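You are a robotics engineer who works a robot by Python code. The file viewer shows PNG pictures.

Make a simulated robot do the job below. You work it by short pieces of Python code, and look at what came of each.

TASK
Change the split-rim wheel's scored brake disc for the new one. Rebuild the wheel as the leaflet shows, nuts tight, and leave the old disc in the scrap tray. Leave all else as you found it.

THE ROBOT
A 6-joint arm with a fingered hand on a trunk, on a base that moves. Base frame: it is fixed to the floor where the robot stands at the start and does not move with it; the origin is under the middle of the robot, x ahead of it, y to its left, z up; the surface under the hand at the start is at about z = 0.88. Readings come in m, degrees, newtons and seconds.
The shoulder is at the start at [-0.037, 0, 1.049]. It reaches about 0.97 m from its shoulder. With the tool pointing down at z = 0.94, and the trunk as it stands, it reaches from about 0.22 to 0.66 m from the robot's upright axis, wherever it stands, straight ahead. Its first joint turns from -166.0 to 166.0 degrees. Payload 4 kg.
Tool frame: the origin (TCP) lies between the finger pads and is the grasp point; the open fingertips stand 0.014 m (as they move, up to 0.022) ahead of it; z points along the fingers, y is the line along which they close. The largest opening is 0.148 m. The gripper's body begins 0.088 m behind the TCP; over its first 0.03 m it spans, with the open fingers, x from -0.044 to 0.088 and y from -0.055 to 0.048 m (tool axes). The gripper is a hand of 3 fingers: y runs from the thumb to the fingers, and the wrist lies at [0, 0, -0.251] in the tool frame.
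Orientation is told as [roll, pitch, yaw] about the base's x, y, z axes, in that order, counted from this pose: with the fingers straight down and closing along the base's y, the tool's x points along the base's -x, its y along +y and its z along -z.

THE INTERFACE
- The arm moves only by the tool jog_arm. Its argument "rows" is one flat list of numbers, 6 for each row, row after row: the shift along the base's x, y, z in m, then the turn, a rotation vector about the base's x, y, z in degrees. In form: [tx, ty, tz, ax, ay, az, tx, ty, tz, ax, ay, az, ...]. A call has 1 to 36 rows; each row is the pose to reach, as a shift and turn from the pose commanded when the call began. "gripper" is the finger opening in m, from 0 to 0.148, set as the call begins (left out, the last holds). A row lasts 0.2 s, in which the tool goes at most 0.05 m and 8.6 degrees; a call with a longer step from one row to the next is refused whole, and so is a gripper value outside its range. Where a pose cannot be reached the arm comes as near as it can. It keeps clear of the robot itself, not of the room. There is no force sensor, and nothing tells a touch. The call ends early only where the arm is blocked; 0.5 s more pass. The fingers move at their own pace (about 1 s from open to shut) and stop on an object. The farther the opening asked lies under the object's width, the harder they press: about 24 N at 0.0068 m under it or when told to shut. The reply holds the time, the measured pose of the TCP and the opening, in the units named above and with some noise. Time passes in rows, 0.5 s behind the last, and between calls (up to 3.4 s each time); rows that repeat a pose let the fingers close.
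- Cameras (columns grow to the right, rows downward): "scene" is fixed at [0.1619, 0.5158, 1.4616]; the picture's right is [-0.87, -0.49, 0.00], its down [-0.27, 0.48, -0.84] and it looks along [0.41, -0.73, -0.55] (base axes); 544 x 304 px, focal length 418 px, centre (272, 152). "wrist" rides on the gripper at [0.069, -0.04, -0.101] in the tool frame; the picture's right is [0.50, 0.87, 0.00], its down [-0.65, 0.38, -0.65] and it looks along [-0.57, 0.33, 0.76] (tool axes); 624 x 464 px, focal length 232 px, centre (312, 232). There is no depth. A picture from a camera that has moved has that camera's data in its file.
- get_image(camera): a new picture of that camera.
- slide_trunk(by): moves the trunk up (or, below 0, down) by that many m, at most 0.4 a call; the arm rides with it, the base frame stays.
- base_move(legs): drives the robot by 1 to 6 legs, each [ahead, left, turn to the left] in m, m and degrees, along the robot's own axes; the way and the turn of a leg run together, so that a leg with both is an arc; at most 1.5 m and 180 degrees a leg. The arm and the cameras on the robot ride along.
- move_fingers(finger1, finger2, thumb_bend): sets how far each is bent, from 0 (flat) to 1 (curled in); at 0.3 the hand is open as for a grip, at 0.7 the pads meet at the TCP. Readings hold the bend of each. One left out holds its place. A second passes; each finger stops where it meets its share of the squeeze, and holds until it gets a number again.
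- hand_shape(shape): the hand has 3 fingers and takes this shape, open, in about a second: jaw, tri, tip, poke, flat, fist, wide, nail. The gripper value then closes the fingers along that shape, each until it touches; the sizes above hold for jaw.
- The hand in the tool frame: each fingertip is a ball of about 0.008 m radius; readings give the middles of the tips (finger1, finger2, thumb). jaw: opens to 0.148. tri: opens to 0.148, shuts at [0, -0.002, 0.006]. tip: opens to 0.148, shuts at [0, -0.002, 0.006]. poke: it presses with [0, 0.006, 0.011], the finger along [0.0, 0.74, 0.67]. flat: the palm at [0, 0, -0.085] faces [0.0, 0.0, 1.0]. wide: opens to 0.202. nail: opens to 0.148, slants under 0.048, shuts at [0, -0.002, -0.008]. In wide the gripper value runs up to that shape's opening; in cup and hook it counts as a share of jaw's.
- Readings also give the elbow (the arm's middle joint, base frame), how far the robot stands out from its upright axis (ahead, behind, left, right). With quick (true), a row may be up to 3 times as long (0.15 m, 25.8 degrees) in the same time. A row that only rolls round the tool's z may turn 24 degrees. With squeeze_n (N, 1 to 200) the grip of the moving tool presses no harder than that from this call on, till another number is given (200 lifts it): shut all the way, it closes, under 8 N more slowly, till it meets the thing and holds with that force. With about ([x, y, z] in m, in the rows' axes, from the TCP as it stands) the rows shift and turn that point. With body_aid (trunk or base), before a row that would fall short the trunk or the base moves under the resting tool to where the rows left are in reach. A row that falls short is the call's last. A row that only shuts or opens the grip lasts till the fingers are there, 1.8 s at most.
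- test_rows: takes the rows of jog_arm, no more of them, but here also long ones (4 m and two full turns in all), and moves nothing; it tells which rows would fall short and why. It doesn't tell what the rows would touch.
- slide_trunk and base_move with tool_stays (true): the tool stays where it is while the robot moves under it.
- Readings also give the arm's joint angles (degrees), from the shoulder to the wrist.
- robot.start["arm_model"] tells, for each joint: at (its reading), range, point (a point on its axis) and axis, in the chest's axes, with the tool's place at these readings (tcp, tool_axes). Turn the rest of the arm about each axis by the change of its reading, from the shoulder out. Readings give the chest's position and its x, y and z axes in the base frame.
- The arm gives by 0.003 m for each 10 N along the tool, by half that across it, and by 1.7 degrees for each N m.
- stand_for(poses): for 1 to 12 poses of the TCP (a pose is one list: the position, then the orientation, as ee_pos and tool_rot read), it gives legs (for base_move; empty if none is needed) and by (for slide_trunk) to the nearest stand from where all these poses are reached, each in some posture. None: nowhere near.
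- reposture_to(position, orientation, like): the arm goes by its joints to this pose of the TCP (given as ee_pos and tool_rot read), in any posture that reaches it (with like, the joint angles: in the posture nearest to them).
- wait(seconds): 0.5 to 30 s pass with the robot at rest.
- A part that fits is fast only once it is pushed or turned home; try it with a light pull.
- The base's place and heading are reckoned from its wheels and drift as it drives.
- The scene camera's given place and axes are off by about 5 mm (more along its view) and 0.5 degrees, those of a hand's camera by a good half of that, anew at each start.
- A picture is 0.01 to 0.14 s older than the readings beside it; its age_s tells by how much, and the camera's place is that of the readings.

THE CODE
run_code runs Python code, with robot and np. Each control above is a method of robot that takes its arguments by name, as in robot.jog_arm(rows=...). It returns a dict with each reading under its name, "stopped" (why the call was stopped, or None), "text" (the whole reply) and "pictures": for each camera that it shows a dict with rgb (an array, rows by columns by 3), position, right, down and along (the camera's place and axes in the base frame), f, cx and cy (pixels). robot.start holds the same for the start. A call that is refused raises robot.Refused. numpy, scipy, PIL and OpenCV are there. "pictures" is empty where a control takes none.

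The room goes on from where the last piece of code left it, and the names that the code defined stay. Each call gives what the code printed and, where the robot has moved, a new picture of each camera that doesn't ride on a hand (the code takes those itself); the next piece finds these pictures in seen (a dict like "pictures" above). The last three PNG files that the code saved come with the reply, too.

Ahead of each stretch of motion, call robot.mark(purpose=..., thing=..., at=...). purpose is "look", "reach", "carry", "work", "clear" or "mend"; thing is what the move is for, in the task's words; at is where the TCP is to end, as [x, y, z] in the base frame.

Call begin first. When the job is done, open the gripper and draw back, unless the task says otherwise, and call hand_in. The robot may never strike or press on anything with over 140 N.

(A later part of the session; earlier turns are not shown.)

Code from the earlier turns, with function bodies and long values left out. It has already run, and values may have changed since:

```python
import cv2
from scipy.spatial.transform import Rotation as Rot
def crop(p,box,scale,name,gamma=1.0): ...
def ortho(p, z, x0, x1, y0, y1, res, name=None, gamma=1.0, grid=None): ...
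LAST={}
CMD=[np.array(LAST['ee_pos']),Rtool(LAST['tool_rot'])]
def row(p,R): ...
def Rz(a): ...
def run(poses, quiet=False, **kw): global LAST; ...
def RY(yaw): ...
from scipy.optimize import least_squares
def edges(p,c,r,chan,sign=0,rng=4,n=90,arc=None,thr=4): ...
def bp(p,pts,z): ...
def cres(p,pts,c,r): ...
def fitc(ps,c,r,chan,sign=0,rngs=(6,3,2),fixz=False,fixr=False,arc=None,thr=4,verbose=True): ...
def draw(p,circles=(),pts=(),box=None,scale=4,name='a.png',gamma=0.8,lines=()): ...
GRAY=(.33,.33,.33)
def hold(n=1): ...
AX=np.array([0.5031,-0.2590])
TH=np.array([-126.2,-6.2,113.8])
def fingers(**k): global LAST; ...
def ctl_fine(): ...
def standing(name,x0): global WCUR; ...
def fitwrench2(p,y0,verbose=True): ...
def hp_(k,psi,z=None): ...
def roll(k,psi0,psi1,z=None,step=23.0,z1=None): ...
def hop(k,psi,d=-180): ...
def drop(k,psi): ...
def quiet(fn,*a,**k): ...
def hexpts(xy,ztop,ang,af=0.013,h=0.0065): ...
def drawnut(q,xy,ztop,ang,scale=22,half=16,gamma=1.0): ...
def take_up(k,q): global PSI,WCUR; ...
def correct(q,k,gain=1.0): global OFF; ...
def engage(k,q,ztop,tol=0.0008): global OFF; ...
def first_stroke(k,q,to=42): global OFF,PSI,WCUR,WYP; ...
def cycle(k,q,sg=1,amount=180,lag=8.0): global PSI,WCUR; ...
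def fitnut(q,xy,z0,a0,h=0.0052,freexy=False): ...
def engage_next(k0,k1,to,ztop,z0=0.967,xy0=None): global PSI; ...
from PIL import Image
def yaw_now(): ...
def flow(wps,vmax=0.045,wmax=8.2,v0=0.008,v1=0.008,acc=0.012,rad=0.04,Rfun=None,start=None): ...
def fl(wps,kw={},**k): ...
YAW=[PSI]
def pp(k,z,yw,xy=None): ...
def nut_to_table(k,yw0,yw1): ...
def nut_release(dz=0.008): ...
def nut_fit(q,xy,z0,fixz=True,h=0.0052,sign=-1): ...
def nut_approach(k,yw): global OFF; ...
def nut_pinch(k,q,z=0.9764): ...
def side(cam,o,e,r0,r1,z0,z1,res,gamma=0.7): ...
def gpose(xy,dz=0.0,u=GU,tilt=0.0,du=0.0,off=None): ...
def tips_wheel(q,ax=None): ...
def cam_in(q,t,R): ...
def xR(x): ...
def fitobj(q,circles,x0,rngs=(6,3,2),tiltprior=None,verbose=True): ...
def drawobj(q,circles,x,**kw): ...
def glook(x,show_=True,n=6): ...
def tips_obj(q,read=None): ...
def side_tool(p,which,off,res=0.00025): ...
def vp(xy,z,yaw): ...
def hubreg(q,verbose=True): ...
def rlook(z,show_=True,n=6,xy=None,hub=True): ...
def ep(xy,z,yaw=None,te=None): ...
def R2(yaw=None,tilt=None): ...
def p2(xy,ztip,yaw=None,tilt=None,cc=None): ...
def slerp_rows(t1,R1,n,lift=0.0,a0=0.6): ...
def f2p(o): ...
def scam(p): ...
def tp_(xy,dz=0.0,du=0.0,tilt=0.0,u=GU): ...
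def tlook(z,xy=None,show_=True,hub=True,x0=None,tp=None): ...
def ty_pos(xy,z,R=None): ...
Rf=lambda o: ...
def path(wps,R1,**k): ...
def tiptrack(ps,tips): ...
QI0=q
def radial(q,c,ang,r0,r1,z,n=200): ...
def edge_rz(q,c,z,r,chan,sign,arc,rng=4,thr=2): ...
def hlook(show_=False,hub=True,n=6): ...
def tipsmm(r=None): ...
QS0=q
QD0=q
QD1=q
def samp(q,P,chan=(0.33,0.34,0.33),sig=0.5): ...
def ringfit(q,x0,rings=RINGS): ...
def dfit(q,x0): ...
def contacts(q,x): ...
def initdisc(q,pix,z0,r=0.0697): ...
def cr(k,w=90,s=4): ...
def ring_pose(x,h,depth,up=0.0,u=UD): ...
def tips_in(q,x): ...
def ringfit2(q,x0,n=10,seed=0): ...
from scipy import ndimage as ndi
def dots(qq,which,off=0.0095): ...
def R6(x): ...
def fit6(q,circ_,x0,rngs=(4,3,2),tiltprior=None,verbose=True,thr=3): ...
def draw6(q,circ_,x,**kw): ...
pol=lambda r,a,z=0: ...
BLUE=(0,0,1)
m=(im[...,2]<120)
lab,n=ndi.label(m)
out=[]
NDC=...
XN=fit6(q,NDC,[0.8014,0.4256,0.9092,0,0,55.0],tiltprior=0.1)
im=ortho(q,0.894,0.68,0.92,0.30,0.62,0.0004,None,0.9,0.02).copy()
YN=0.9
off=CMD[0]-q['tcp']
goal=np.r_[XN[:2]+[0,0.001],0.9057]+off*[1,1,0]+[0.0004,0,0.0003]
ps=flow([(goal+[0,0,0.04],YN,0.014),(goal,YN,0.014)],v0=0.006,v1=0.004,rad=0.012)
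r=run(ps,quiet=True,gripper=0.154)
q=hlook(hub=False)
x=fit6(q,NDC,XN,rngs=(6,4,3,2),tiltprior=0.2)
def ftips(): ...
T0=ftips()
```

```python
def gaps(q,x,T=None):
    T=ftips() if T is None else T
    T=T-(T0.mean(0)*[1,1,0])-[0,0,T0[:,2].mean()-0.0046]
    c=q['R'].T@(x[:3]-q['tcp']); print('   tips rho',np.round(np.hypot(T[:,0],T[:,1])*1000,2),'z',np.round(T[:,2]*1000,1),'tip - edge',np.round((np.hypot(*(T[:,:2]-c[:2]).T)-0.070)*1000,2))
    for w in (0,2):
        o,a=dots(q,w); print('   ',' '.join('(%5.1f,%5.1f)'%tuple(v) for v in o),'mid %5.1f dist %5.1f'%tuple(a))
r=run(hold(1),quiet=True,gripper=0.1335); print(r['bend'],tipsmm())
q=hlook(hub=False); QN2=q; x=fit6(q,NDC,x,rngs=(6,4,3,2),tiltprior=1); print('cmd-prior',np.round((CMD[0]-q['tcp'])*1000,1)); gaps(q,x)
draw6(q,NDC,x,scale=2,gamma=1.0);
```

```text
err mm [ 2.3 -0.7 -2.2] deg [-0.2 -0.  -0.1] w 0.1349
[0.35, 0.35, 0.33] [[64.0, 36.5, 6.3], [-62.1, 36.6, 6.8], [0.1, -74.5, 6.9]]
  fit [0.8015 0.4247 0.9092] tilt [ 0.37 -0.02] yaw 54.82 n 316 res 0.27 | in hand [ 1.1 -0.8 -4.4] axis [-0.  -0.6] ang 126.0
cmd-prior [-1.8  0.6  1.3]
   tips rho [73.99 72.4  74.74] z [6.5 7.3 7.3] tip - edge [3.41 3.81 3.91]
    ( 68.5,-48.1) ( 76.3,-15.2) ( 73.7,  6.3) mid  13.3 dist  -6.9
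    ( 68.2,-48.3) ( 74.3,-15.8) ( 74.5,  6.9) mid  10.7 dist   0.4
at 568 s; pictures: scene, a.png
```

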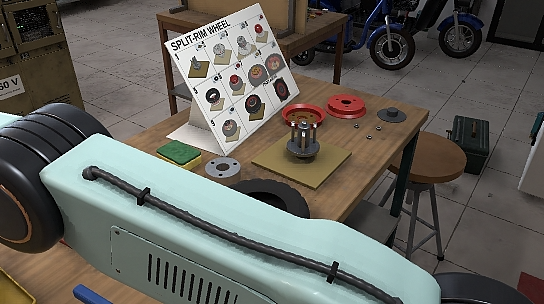

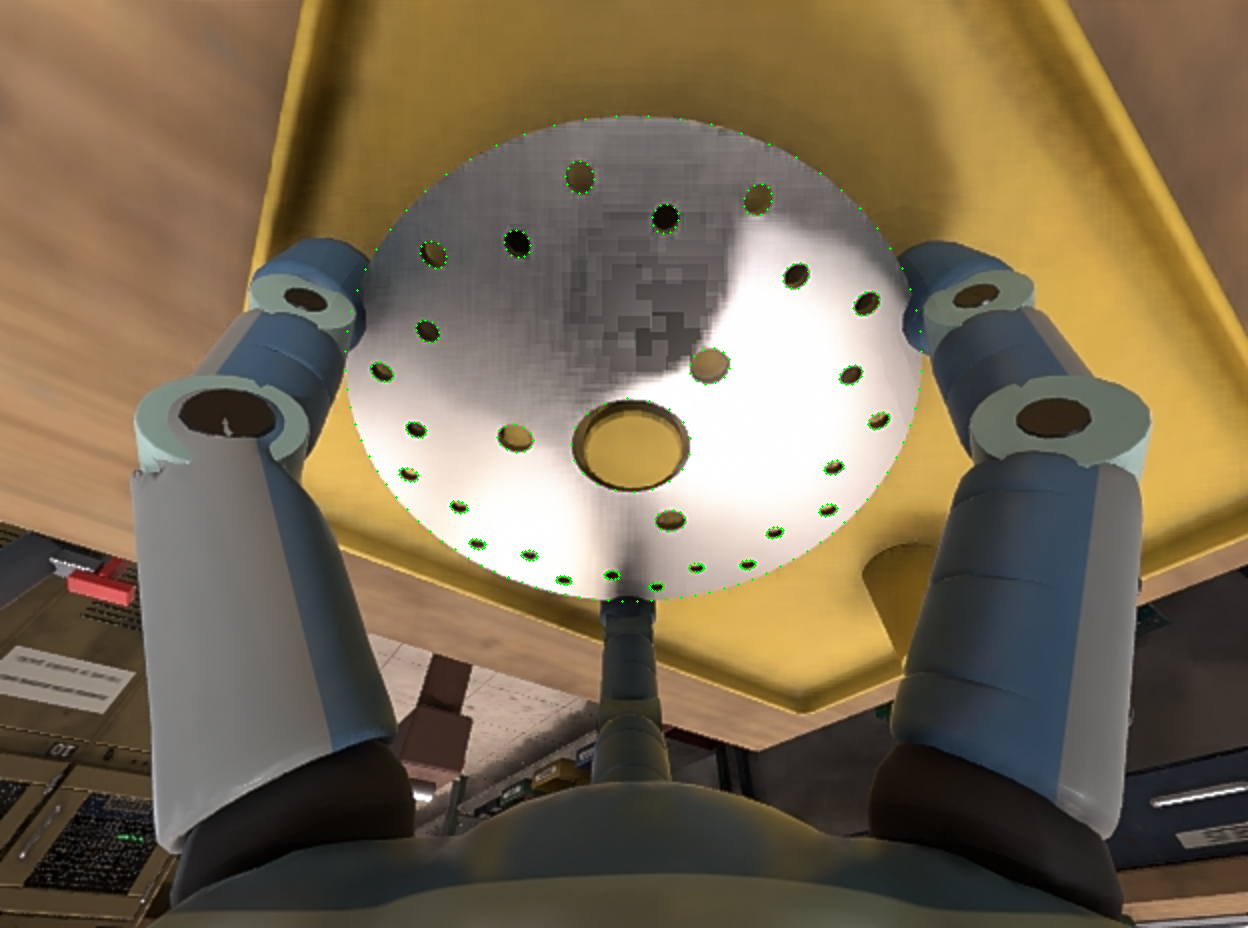

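```python
r=run(hold(1),quiet=True,gripper=0.129); print(r['bend'],tipsmm())
q=hlook(hub=False); QN3=q; x=fit6(q,NDC,x,rngs=(4,3,2),tiltprior=1); print('cmd-prior',np.round((CMD[0]-q['tcp'])*1000,1)); gaps(q,x)
print(r['text'])
```

```text
err mm [ 2.4 -0.8 -2.3] deg [-0.2 -0.  -0.1] w 0.1341
[0.35, 0.35, 0.33] [[64.0, 36.5, 6.3], [-62.1, 36.6, 6.8], [0.1, -74.5, 6.9]]
  fit [0.8014 0.4243 0.9092] tilt [ 0.41 -0.07] yaw 54.73 n 316 res 0.27 | in hand [ 1.3 -1.2 -4.6] axis [ 0.  -0.6] ang 126.1
cmd-prior [-1.9  0.7  1.4]
   tips rho [73.99 72.4  74.74] z [6.5 7.3 7.3] tip - edge [3.45 4.11 3.58]
    ( 68.5,-48.0) ( 76.1,-14.8) ( 73.7,  6.3) mid  13.0 dist  -6.6
    ( 68.6,-48.5) ( 74.6,-16.0) ( 74.5,  6.9) mid  10.5 dist  -0.2
time_s: 568.8
ee_pos: [0.8032, 0.4254, 0.9037]
tool_rot: [-0.2, 0.0, 0.8]
gripper_width: 0.1341
shape: wide
bend: [0.35, 0.35, 0.33]
fingertips: [[0.064, 0.0365, 0.0063], [-0.0621, 0.0366, 0.0068], [0.0001, -0.0745, 0.0069]]
joint angles: [-8.6, 64.5, 0.0, 40.6, -1.2, 69.1, -80.7]
elbow: [0.4698, 0.3694, 1.2436]
joints allow a turn about the tool's z of: [250.0, -90.0]
trunk travel left (down, up): [-0.299, 0.018]
robot x, y, heading: [0.1265, 0.3093, 0.9]
stands out: [0.759, 0.26, 0.352, 0.26]
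chest position: [0.0809, 0.3082, 1.1548]
chest axes: [[0.9947, 0.0193, -0.1009], [-0.0194, 0.9998, -0.0001], [0.1009, 0.002, 0.9949]]
at 569 s; pictures: scene
```

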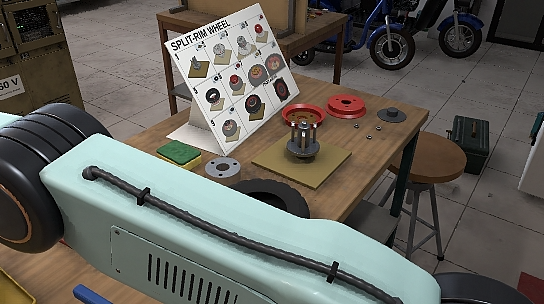

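```python
def ndlook(show_=False,prev=[None]):
    q=hlook(hub=False)
    c,Rr=NDREL
    Rw=q['R']@Rr; t=Rot.from_matrix(Rw).as_euler('ZYX',degrees=True)
    n=Rw[:,2]; x0=np.r_[q['tcp']+q['R']@c,-np.degrees(n[1]),np.degrees(n[0]),t[0]]
    x=fit6(q,NDC,x0,rngs=(4,3,2),tiltprior=2); q['x']=x
    c2=q['R'].T@(x[:3]-q['tcp']); n=q['R'].T@R6(x)[:,2]
    print('   edge tops z_tool',[round(float((c2[2]-(n[:2]@(0.07*np.array(pol(1,a)[:2])))/n[2])*1000),2) for a in (30,150,270)],'w',LAST['gripper_width'],'t',LAST['time_s'],'cmd-prior',np.round((CMD[0]-q['tcp'])*1000,1))
    NDREL[:]=[c2,q['R'].T@R6(x)]
    if show_: draw6(q,NDC,x,scale=2,gamma=1.0)
    return q
NDREL=[q['R'].T@(x[:3]-q['tcp']),q['R'].T@R6(x)]
q=ndlook()
p0=CMD[0].copy()
robot.mark(purpose='carry',thing='new brake disc',at=[0.5086,-0.2524,0.922])
r=run([(p0+[0,0,dz],CMD[1]) for dz in (0.003,0.008,0.013)],quiet=True)
q=ndlook(True)
```

```text
fit [0.8014 0.4243 0.9092] tilt [ 0.4 -0.1] yaw 54.73 n 316 res 0.28 | in hand [ 1.3 -1.2 -4.6] axis [ 0.1 -0.6] ang 126.1
   edge tops z_tool [-4.87, -5.0, -3.89] w 0.1341 t 568.8 cmd-prior [-1.9  0.7  1.4]
   err mm [ 1.  -1.4  0.9] deg [ 0.  -0.2  0. ] w 0.1343
  fit [0.8005 0.4233 0.9229] tilt [ 0.89 -0.19] yaw 54.73 n 317 res 0.25 | in hand [ 1.3 -1.5 -4.3] axis [ 0.  -0.9] ang 126.1
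   edge tops z_tool [-4.79, -4.86, -3.2] w 0.1343 t 569.7 cmd-prior [-1.   1.3  0.4]
at 570 s; pictures: scene, a.png
```

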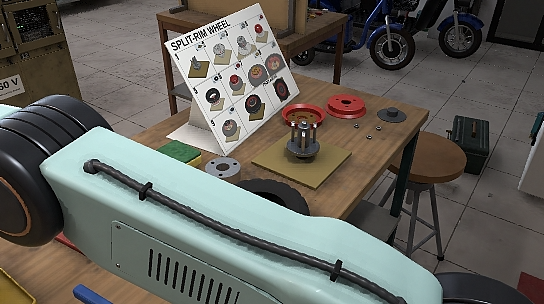

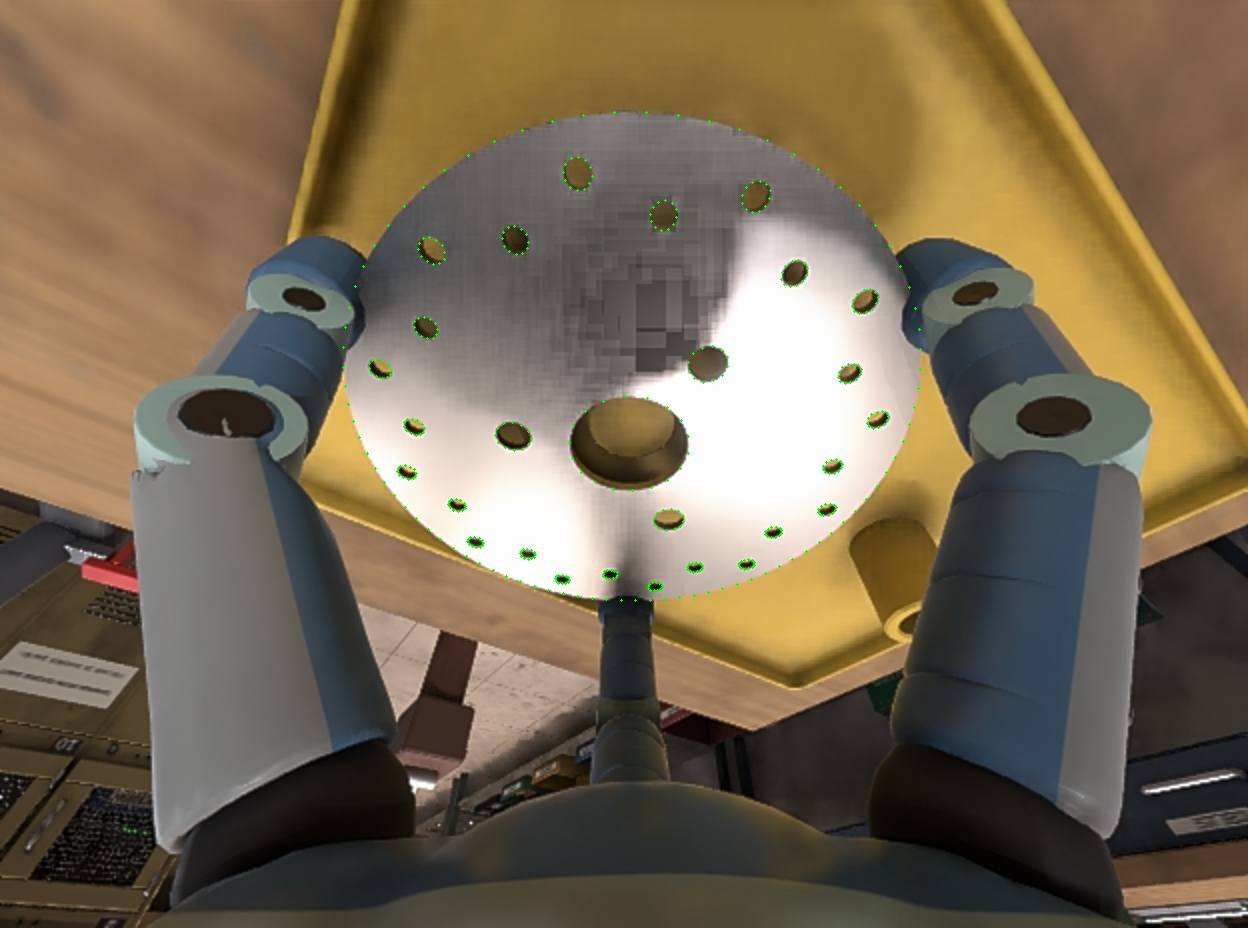

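```python
p0=CMD[0].copy(); YAW[0]=YN
ps=flow([(p0+[-0.004,-0.008,0.008],YN-0.8),(p0+[-0.014,-0.036,0.010],YN-3.5)],vmax=0.012,v0=0.005,v1=0.005,acc=0.005,rad=0.005)
print(len(ps)); r=run(ps,quiet=True); YAW[0]=YN-3.5
q=ndlook(True)
```

```text
5
   err mm [ 0.6  0.5 -1.7] deg [-0.  -0.2  0.1] w 0.1339
  fit [0.7858 0.3885 0.9322] tilt [ 1.23 -0.43] yaw 51.35 n 317 res 0.24 | in hand [ 1.1 -2.1 -4.2] axis [ 0.2 -1.2] ang 126.2
   edge tops z_tool [-4.72, -5.04, -2.72] w 0.1339 t 571.2 cmd-prior [-0.2 -0.4  0.9]
at 571 s; pictures: scene, a.png
```

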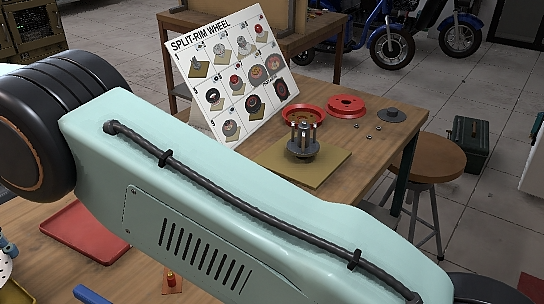

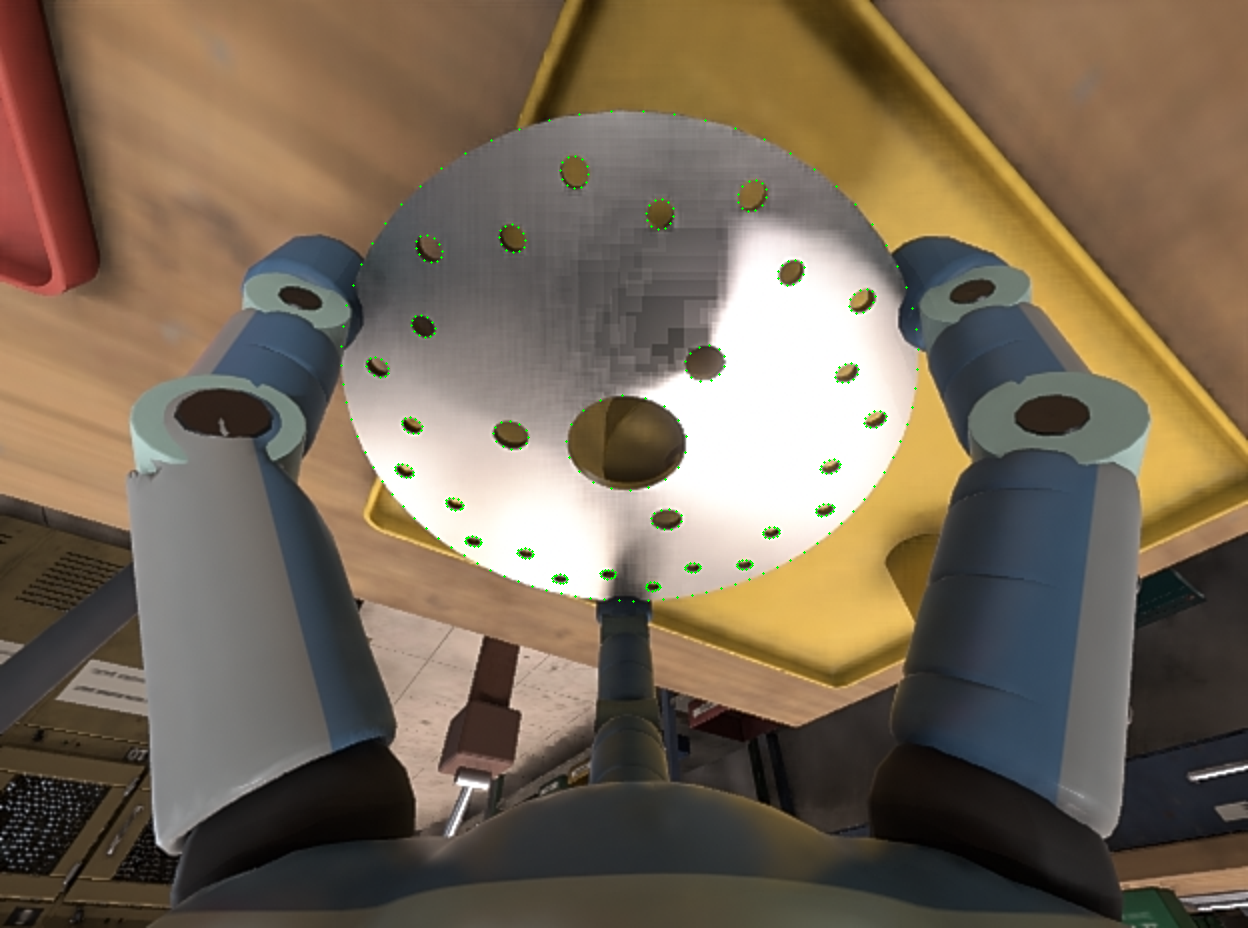

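```python
p1=CMD[0].copy(); c=NDREL[0]
goal=np.r_[0.8014,0.4252,0.9097]-RY(YN)@(c+[0,-0.0005,0])+[-0.0008,0.0003,0.0008]
robot.mark(purpose='mend',thing='new brake disc',at=[float(v) for v in goal])
ps=flow([(goal+[0,0,0.016],YN),(goal,YN,0.007)],vmax=0.016,v0=0.008,v1=0.004,acc=0.008,rad=0.008)
print(len(ps)); r=run(ps,quiet=True); YAW[0]=YN
q=ndlook(True); gaps(q,q['x'])
```

```text
6
   err mm [ 0.  -0.3 -0.3] deg [ 0.  -0.2 -0.3] w 0.1338
  fit [0.8006 0.4246 0.9101] tilt [ 1.15 -0.17] yaw 54.32 n 315 res 0.27 | in hand [ 0.9 -2.9 -4.2] axis [ 0.1 -1.1] ang 126.3
   edge tops z_tool [-4.84, -4.98, -2.88] w 0.1338 t 572.7 cmd-prior [0.1 0.7 0.4]
   tips rho [72.85 71.93 76.69] z [7.4 7.2 6.2] tip - edge [3.43 4.12 3.83]
    ( 68.8,-47.2) ( 76.6,-12.3) ( 73.3,  6.8) mid  12.6 dist  -9.7
    ( 69.0,-48.7) ( 75.6,-16.4) ( 77.2,  5.6) mid  11.6 dist   4.1
at 573 s; pictures: scene, a.png
```

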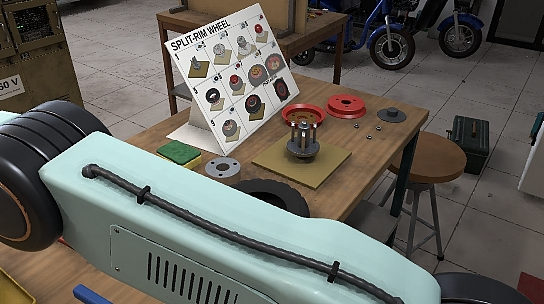

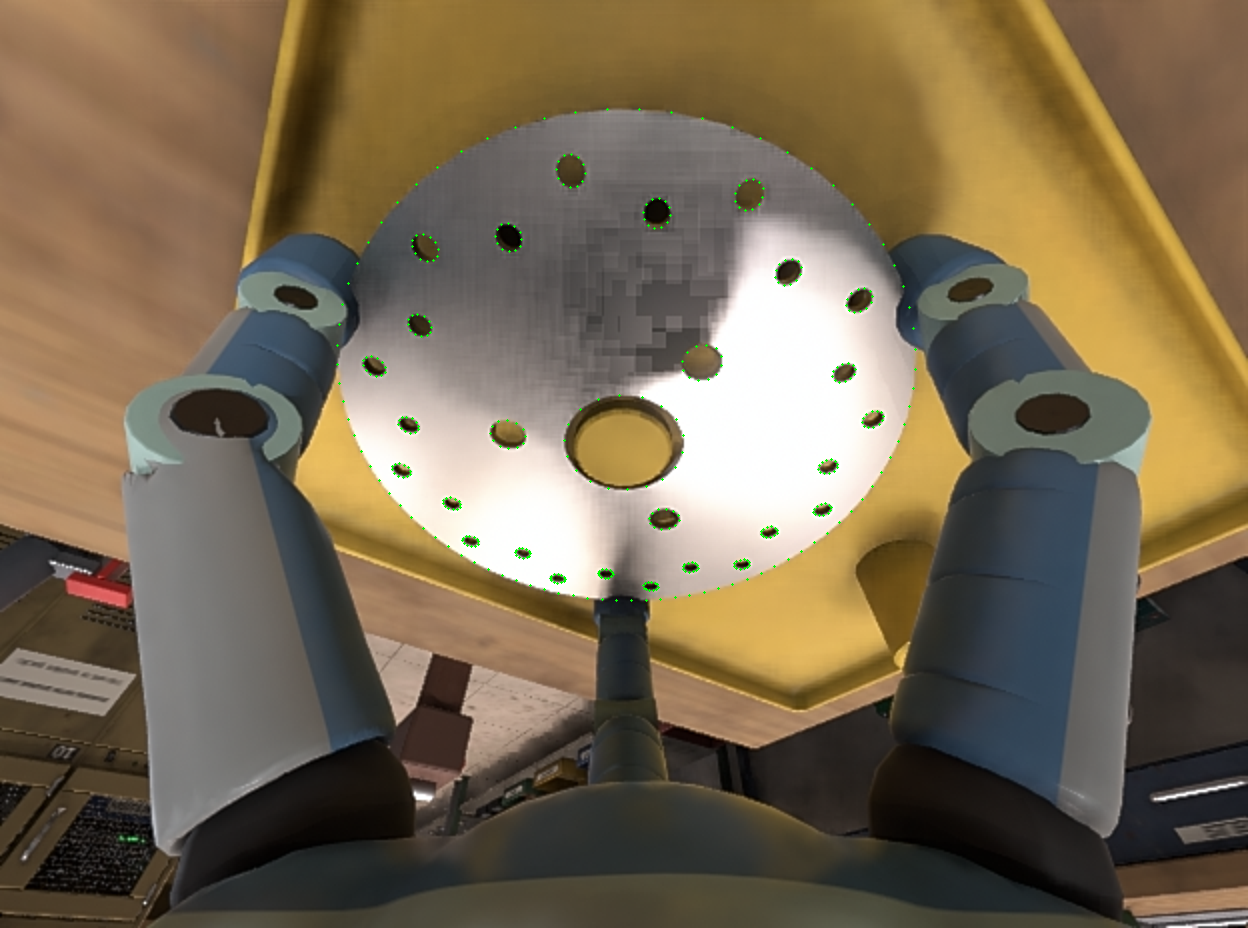

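```python
p0=CMD[0].copy(); R=CMD[1]
r=run([(p0,R),(p0+R@[0.0006,-0.0028,0.0005],R),(p0+R@[0.0009,-0.0056,0.001],R)],quiet=True,gripper=0.146)
q=hlook(hub=False); x=fit6(q,NDC,[0.8006,0.4246,0.9092,0,0,54.3],rngs=(5,3,2),tiltprior=1)
r=fingers(finger1=0.365,finger2=0.365,thumb_bend=0.43)
q=hlook(hub=False); x=fit6(q,NDC,x,rngs=(6,4,3,2),tiltprior=2); NDREL[:]=[q['R'].T@(x[:3]-q['tcp']),q['R'].T@R6(x)]
q=ndlook(True); gaps(q,q['x'])
```

```text
err mm [ 1.4 -0.1 -0.1] deg [ 0.  -0.2 -0.3] w 0.1465
  fit [0.8006 0.4246 0.9087] tilt [ 0.   -0.14] yaw 54.32 n 318 res 0.27 | in hand [ 1.3  2.8 -4. ] axis [0.  0.1] ang 126.3
  fingers None [0.34, 0.34, 0.35] [[65.5, 37.8, 4.7], [-64.7, 38.8, 5.5], [0.0, -71.4, 4.9]] [0.7996, 0.4223, 0.9048]
  fit [0.7996 0.4242 0.9096] tilt [-0.25  0.29] yaw 54.33 n 315 res 0.25 | in hand [ 0.6  1.9 -4.7] axis [-0.4  0.3] ang 126.3
  fit [0.7996 0.4242 0.9096] tilt [-0.25  0.3 ] yaw 54.32 n 315 res 0.26 | in hand [ 0.6  1.8 -4.7] axis [-0.4  0.3] ang 126.3
   edge tops z_tool [-5.0, -4.11, -5.14] w 0.1128 t 576.2 cmd-prior [0.6 0.2 0.5]
   tips rho [75.63 75.31 71.67] z [5.4 5.2 5.2] tip - edge [4.16 4.94 3.52]
    ( 70.4,-50.1) ( 77.0,-17.5) ( 75.6,  4.7) mid  11.4 dist  -3.5
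    ( 71.0,-50.5) ( 74.6,-17.5) ( 71.4,  4.9) mid   6.3 dist  -8.3
at 576 s; pictures: scene, a.png
```

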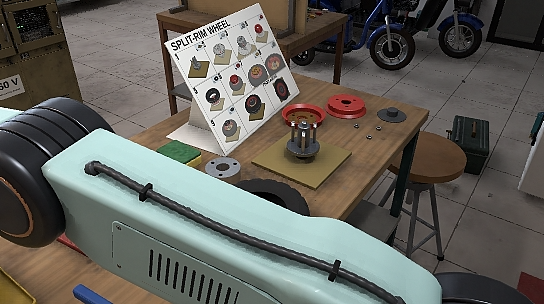

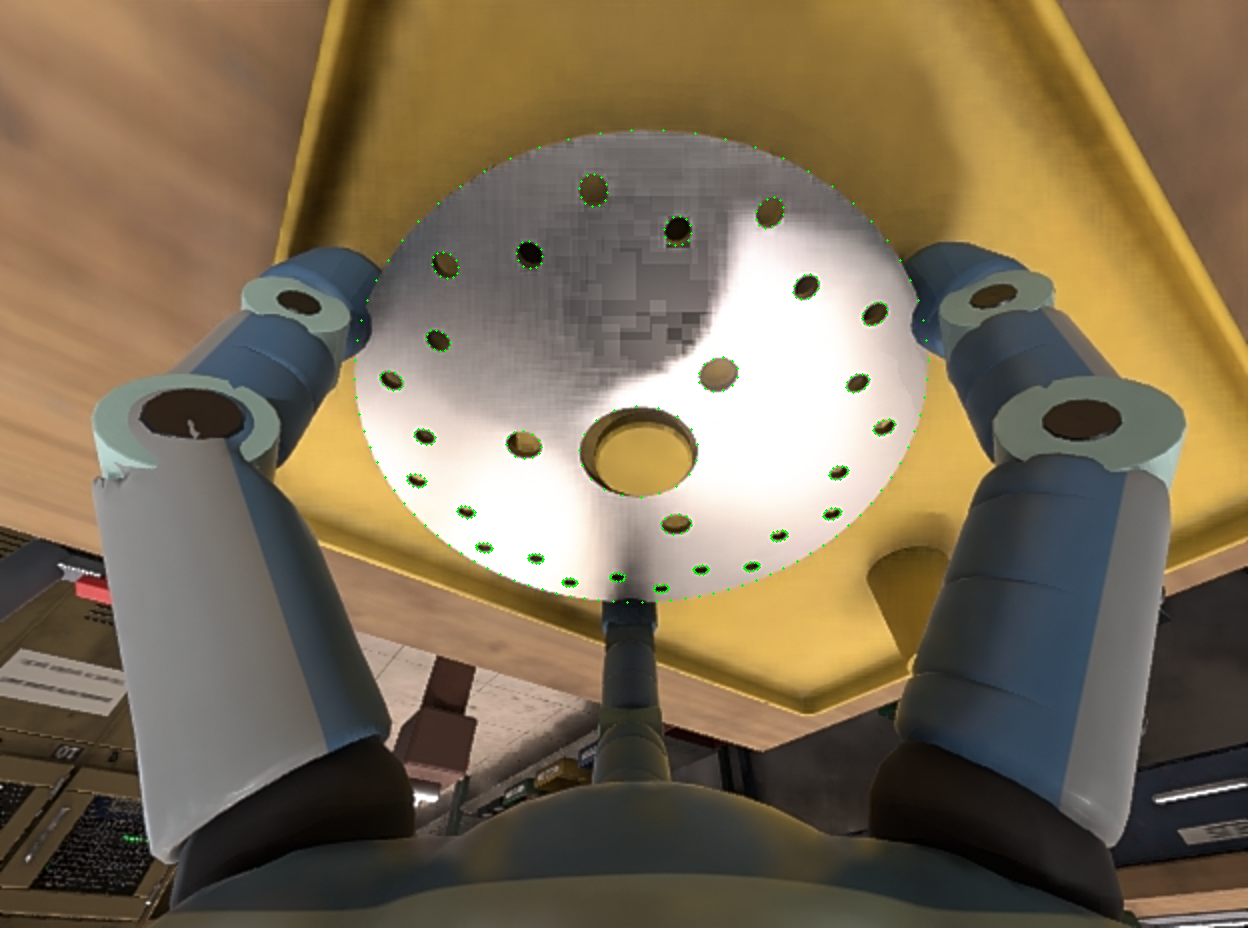

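```python
p0=CMD[0].copy(); YAW[0]=YN
robot.mark(purpose='carry',thing='new brake disc',at=[0.5086,-0.2524,0.922])
r=run([(p0+[0,0,dz],CMD[1]) for dz in (0.003,0.009,0.015)],quiet=True)
q=ndlook()
p0=CMD[0].copy()
ps=flow([(p0+[-0.004,-0.008,0.008],YN-0.8),(p0+[-0.014,-0.036,0.010],YN-3.5)],vmax=0.016,v0=0.006,v1=0.006,acc=0.006,rad=0.005)
e=NDREL[0]
if abs(e[2]+0.0047)<0.0012:
    r=run(ps,quiet=True); YAW[0]=YN-3.5
    q=ndlook(True)
```

```text
err mm [1.3 0.7 0.9] deg [ 0.  -0.2 -0.3] w 0.112
  fit [0.8006 0.4238 0.9264] tilt [-0.36  0.34] yaw 54.54 n 312 res 0.26 | in hand [ 0.8  0.5 -4.8] axis [-0.5  0.4] ang 126.1
   edge tops z_tool [-5.06, -4.04, -5.31] w 0.112 t 577.9 cmd-prior [-0.6 -0.8 -1.3]
   err mm [ 0.6  0.9 -1.4] deg [ 0.1 -0.4  0.1] w 0.112
  fit [0.7867 0.3875 0.9347] tilt [-0.26  0.18] yaw 51.41 n 312 res 0.27 | in hand [ 0.8  0.5 -4.8] axis [-0.5  0.4] ang 126.1
   edge tops z_tool [-5.12, -4.02, -5.33] w 0.112 t 579.2 cmd-prior [-0.7 -0.4  0.4]
at 579 s; pictures: scene, a.png
```

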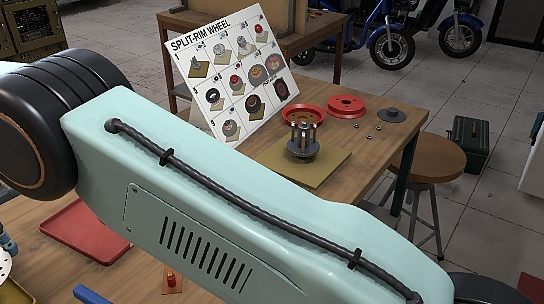

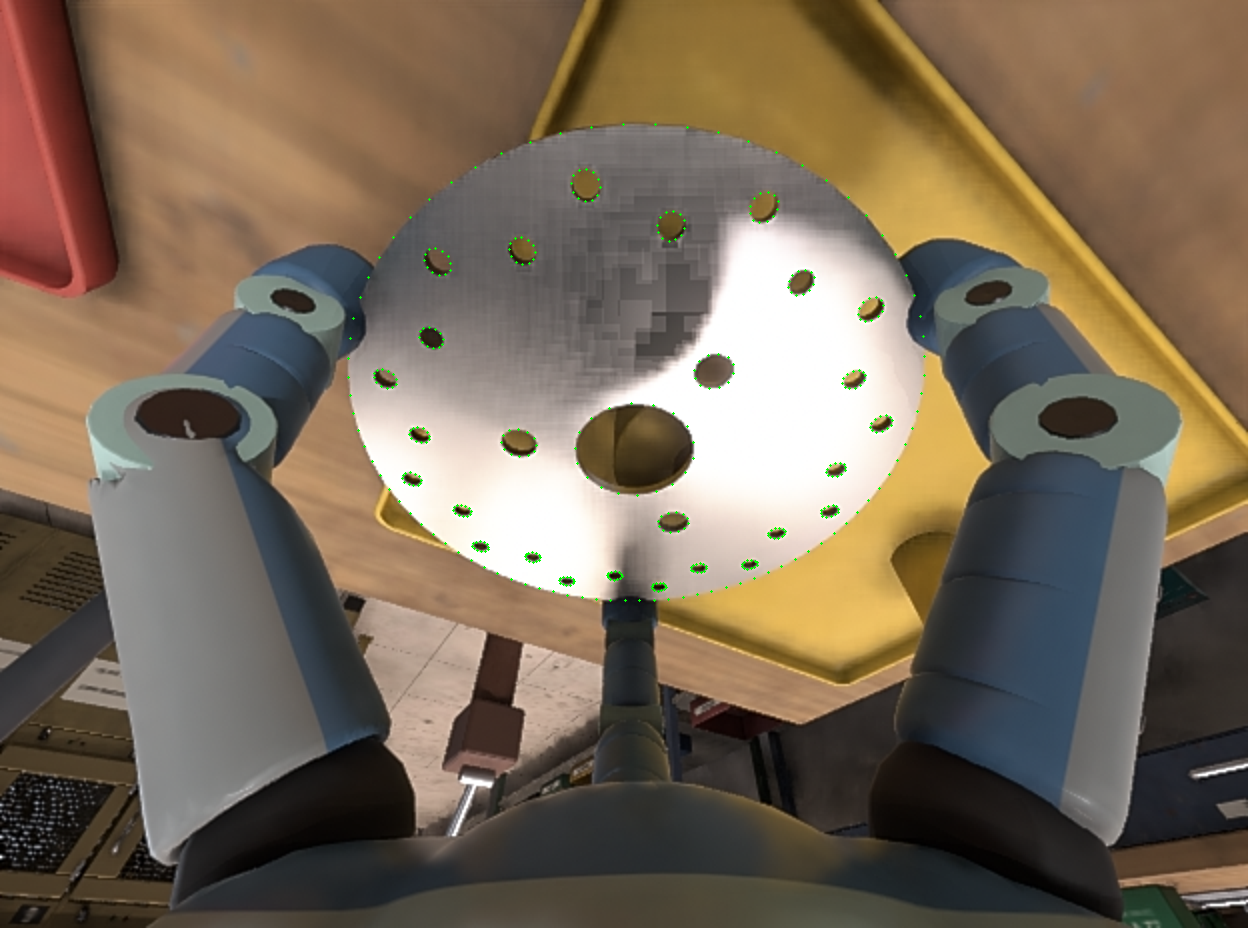

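```python
p0=CMD[0].copy()
ps=flow([(np.r_[0.685,0.15,0.965],-26)],vmax=0.03,v0=0.008,v1=0.012,acc=0.008)
tx=robot.test_rows(rows=[float(v) for p,R in ps for v in row(p,R)])['text']; print(len(ps),tx[:40]); assert tx.startswith('every')
r=run(ps,quiet=True); YAW[0]=-26
q=ndlook(True)
```

```text
11 every row is in reach
fingertips at the 
   err mm [-1.4 -1.1 -0.9] deg [-0.   0.2  0. ] w 0.112
  fit [0.6843 0.1497 0.969 ] tilt [0.16 0.8 ] yaw 27.82 n 312 res 0.28 | in hand [ 0.7  0.3 -4.6] axis [-0.6  0.1] ang 126.2
   edge tops z_tool [-5.22, -3.9, -4.83] w 0.112 t 581.8 cmd-prior [0.2 0.8 0.6]
at 582 s; pictures: scene, a.png
```

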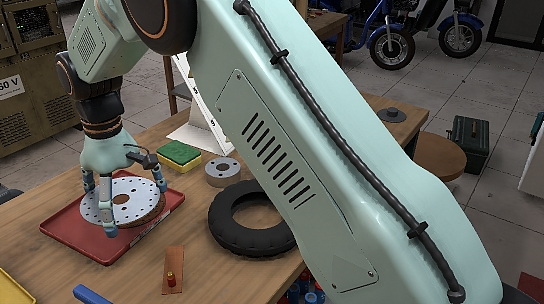

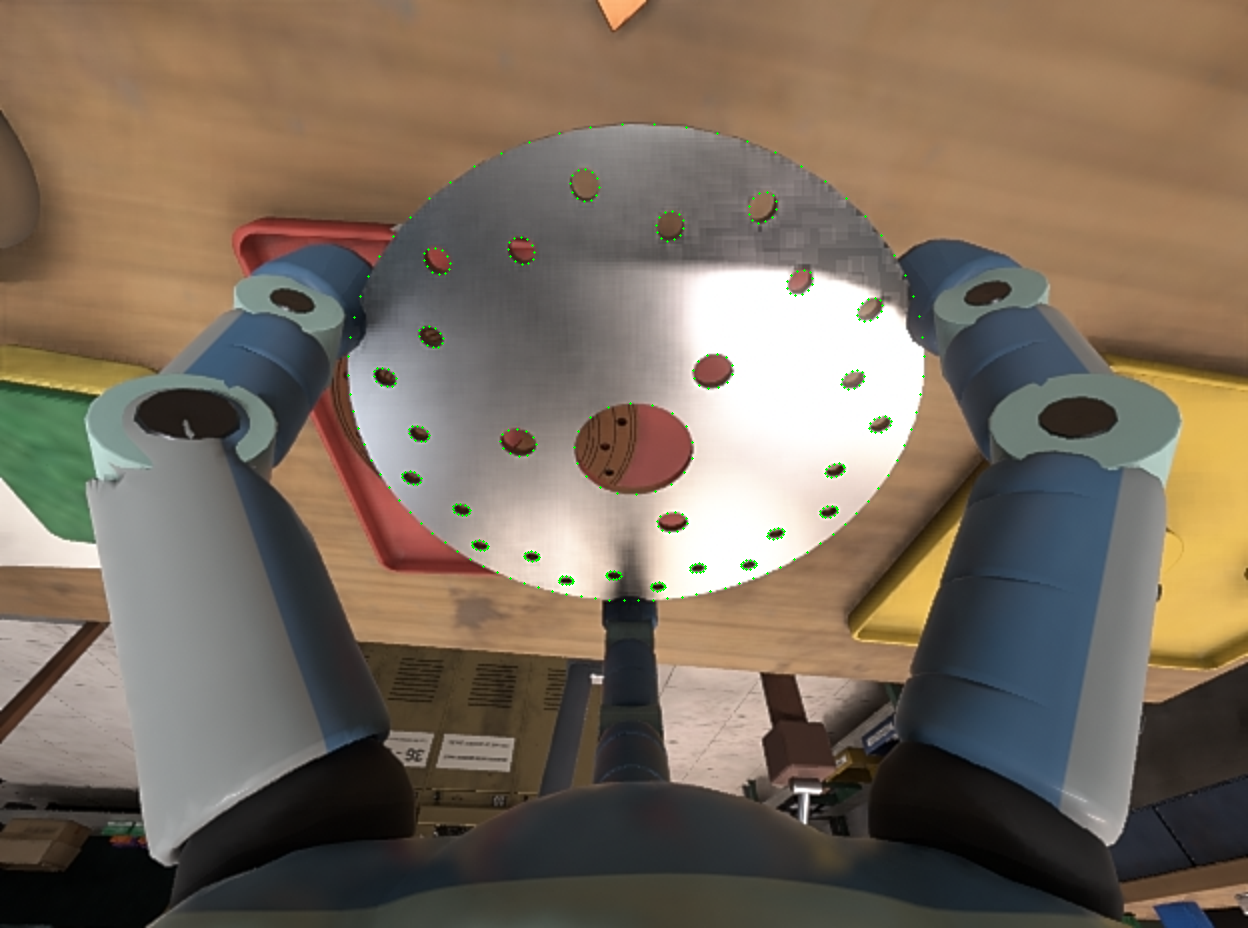

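```python
YH=-58.4
tgt=np.r_[AX+[0.001,0.003],0.9985]-RY(YH)@NDREL[0]
ps=flow([(np.r_[0.585,-0.08,1.003],-45),(tgt+[0,0,0.009],YH),(tgt,YH,0.006)],vmax=0.03,v0=0.010,v1=0.004,acc=0.008,rad=0.03)
tx=robot.test_rows(rows=[float(v) for p,R in ps for v in row(p,R)])['text']; print(len(ps),tx[:40]); assert tx.startswith('every')
print([np.round(p,3).tolist() for p,R in ps[-7:]])
r=run(ps,quiet=True); YAW[0]=YH
q=ndlook(True); QH0=q
crop(q,(250,160,390,280),8,'b.png',0.8)
```

```text
19 every row is in reach
fingertips at the 
[[0.548, -0.164, 1.003], [0.536, -0.19, 1.003], [0.525, -0.215, 1.003], [0.517, -0.234, 1.003], [0.512, -0.246, 1.003], [0.51, -0.25, 0.999], [0.51, -0.25, 0.994]]
   err mm [-0.1  1.7 -0.6] deg [-0.4 -0.1 -0.1] w 0.112
  fit [ 0.51   -0.249   0.9982] tilt [0.28 0.2 ] yaw -4.57 n 308 res 0.27 | in hand [ 0.6  0.2 -4.5] axis [-0.7 -0.1] ang 126.1
   edge tops z_tool [-5.27, -3.81, -4.44] w 0.112 t 586.0 cmd-prior [-0.5 -0.5  0.2]
at 586 s; pictures: scene, a.png, b.png
```

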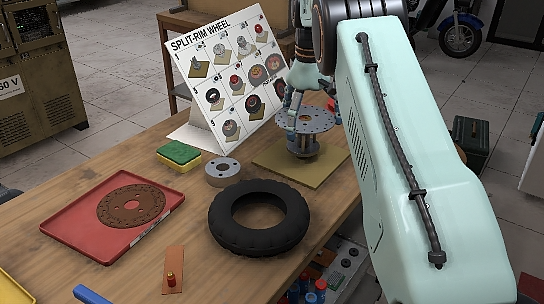

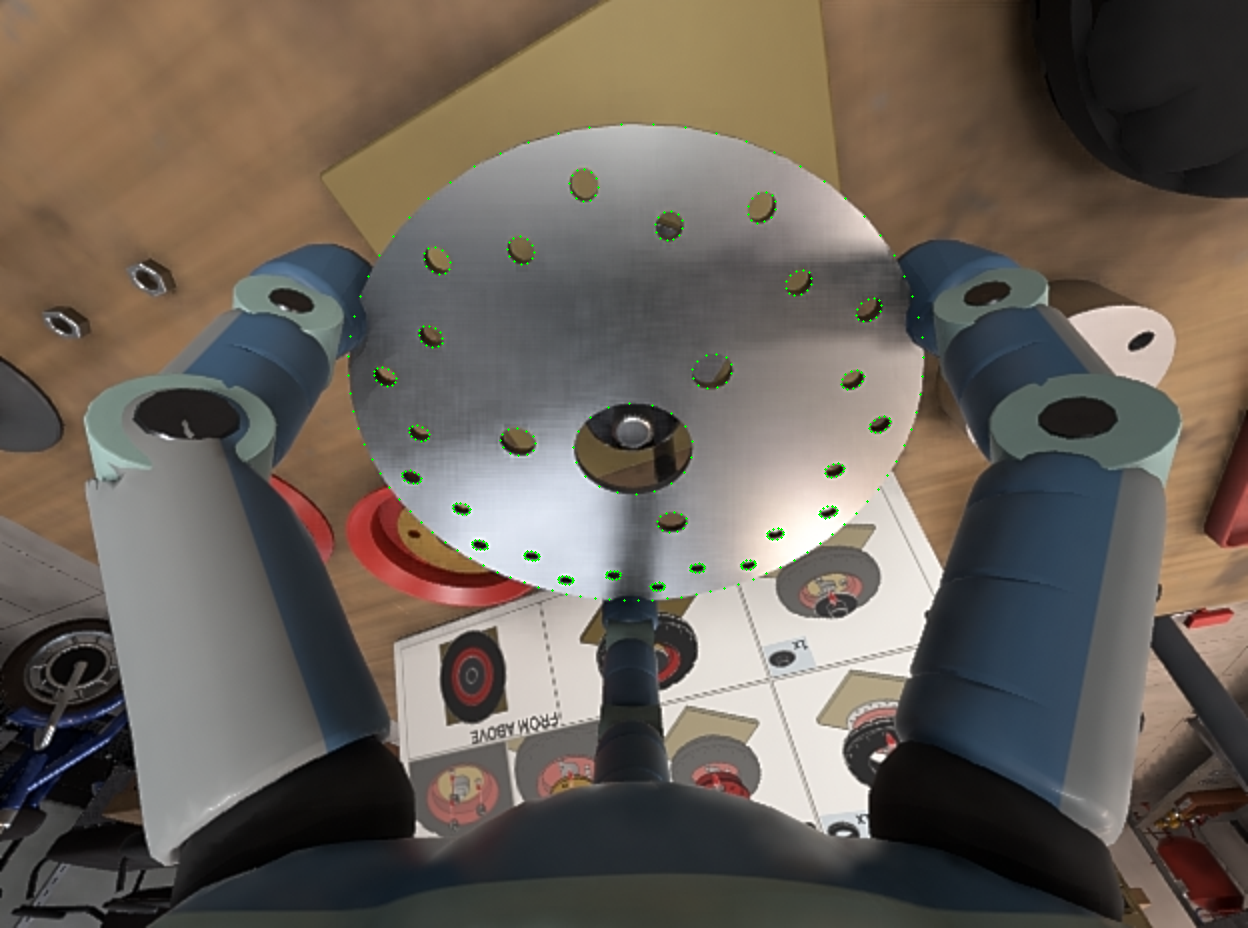

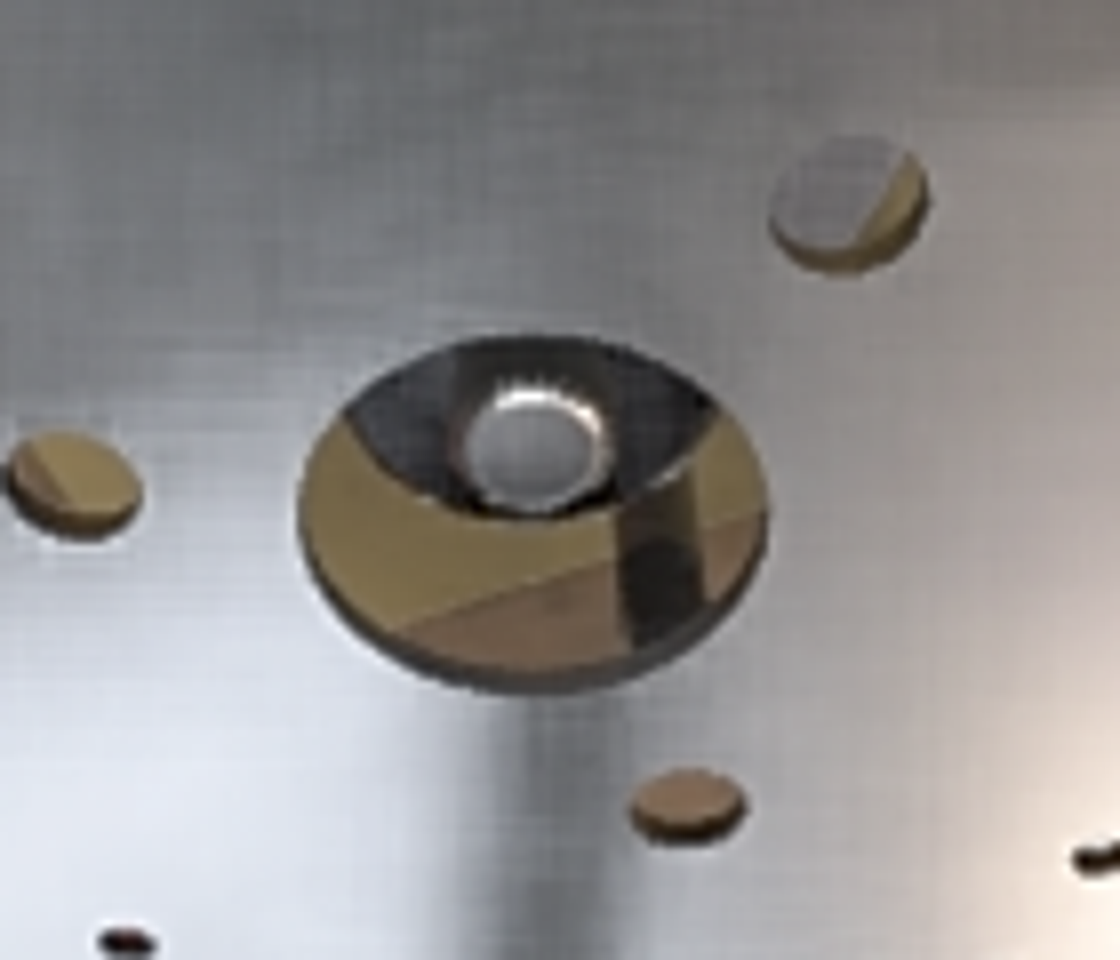

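```python
def pegfit(q,xy,z=0.990):
    x,E=fitc([q],np.r_[xy,z],0.0043,GRAY,0,fixz=True,fixr=True,rngs=(2.0,1.5,1.2),verbose=False,thr=2); return x[:2]
# calibration of the hub's features in the clear views
for qq in (QD0,QS0,QD1,QI0):
    st=[]
    for a in TH:
        c=AX+hubreg(qq)+np.array(pol(0.03,a)[:2])
        xx,E=fitc([qq],np.r_[c,0.977],0.0027,GRAY,-1,fixz=True,fixr=True,rngs=(2.5,1.5,1.2),verbose=False,thr=3); st.append(xx[:2])
    st=np.array(st); m=st.mean(0)
    print('spigot',np.round(AX+hubreg(qq),4),'studs',np.round(m,4),'r',np.round(np.hypot(*(st-m).T),4),'ang',np.round(np.degrees(np.arctan2(*(st-m).T[::-1])),1),'peg',np.round(pegfit(qq,m),4))
c=bp(QH0,np.array([[250+532/8,160+455/8]]),0.990)[0][0]; print('peg now',c,pegfit(QH0,c[:2]),'disc',QH0['x'][:3])
draw(QH0,circles=[np.r_[c[:2],0.990,0.0043],np.r_[c[:2],0.976,0.015]]+[np.r_[c[:2]+pol(0.03,-4.6)[:2],z,0.004] for z in (0.95,0.96)],box=(280,190,360,260),scale=14,name='a.png');
```

```text
spigot [ 0.5095 -0.2531] studs [ 0.5084 -0.2531] r [0.0303 0.0303 0.0304] ang [-125.2   -5.4  114.8] peg [ 0.507  -0.2524]
spigot [ 0.5096 -0.2529] studs [ 0.5084 -0.2528] r [0.03   0.0304 0.0302] ang [-125.4   -5.5  115.2] peg [ 0.5075 -0.2525]
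spigot [ 0.5097 -0.2538] studs [ 0.5086 -0.2535] r [0.0305 0.03   0.0304] ang [-124.7   -5.1  114.3] peg [ 0.5087 -0.2545]
spigot [ 0.5094 -0.2533] studs [ 0.5088 -0.2533] r [0.03   0.0301 0.03  ] ang [-125.5   -5.5  114.6] peg [ 0.5074 -0.2531]
peg now [ 0.50999158 -0.24900012  0.99      ] [ 0.51010296 -0.24932611] disc [ 0.51000588 -0.24903126  0.99815813]
at 586 s; pictures: a.png
```

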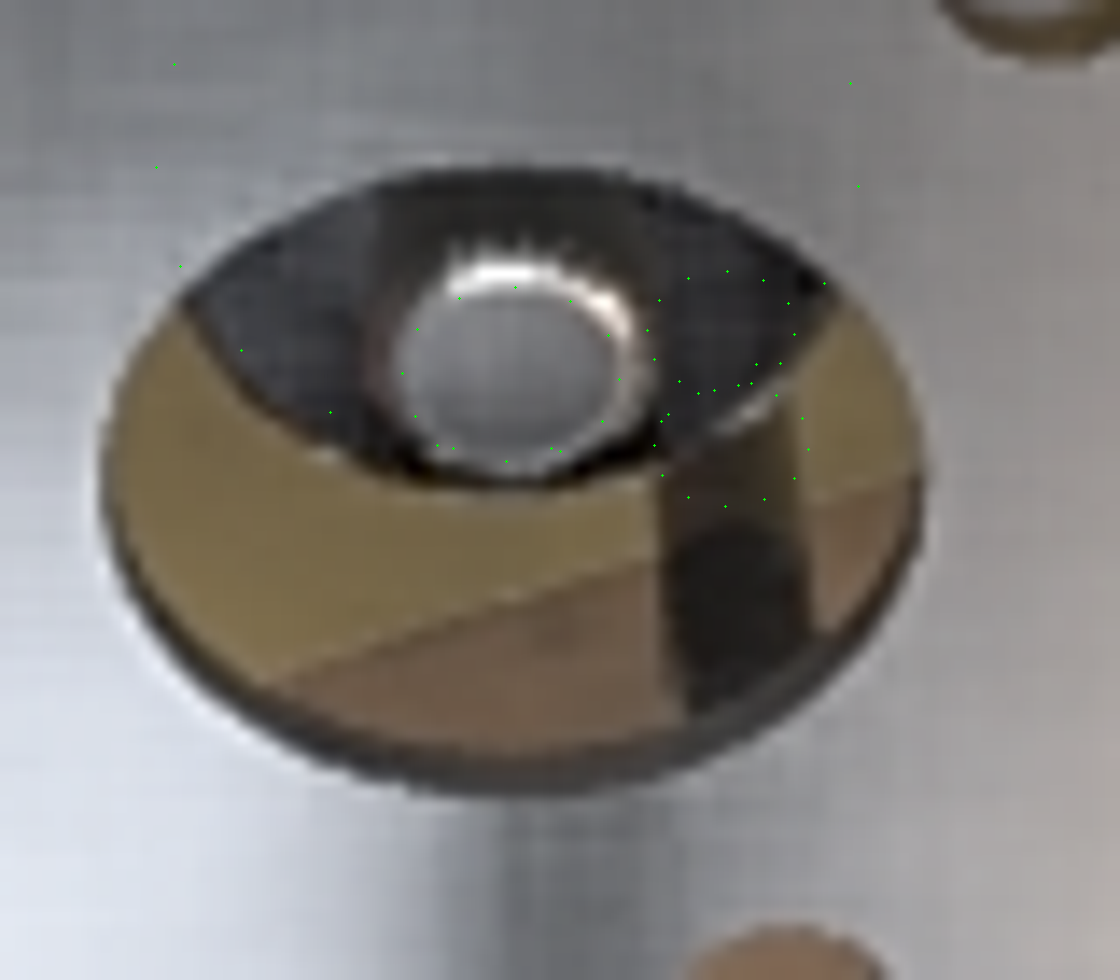

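```python
p0=CMD[0].copy(); YH=-59.1
d=np.array([0.0012,-0.0007,0])
r=run([(p0+d+[0,0,dz],RY(YH)) for dz in (-0.006,-0.012,-0.0148)],quiet=True); YAW[0]=YH
q=ndlook(); QH1=q
crop(q,(240,160,390,280),8,'b.png',0.8)
```

```text
err mm [0.6 0.1 1.3] deg [-0.3 -0.2  0.2] w 0.112
  fit [ 0.5112 -0.25    0.9841] tilt [0.36 0.12] yaw -5.05 n 312 res 0.28 | in hand [ 0.6  0.2 -4.5] axis [-0.7 -0.1] ang 126.1
   edge tops z_tool [-5.28, -3.85, -4.42] w 0.112 t 586.9 cmd-prior [-0.4 -0.3 -0.5]
at 587 s; pictures: scene, b.png
```

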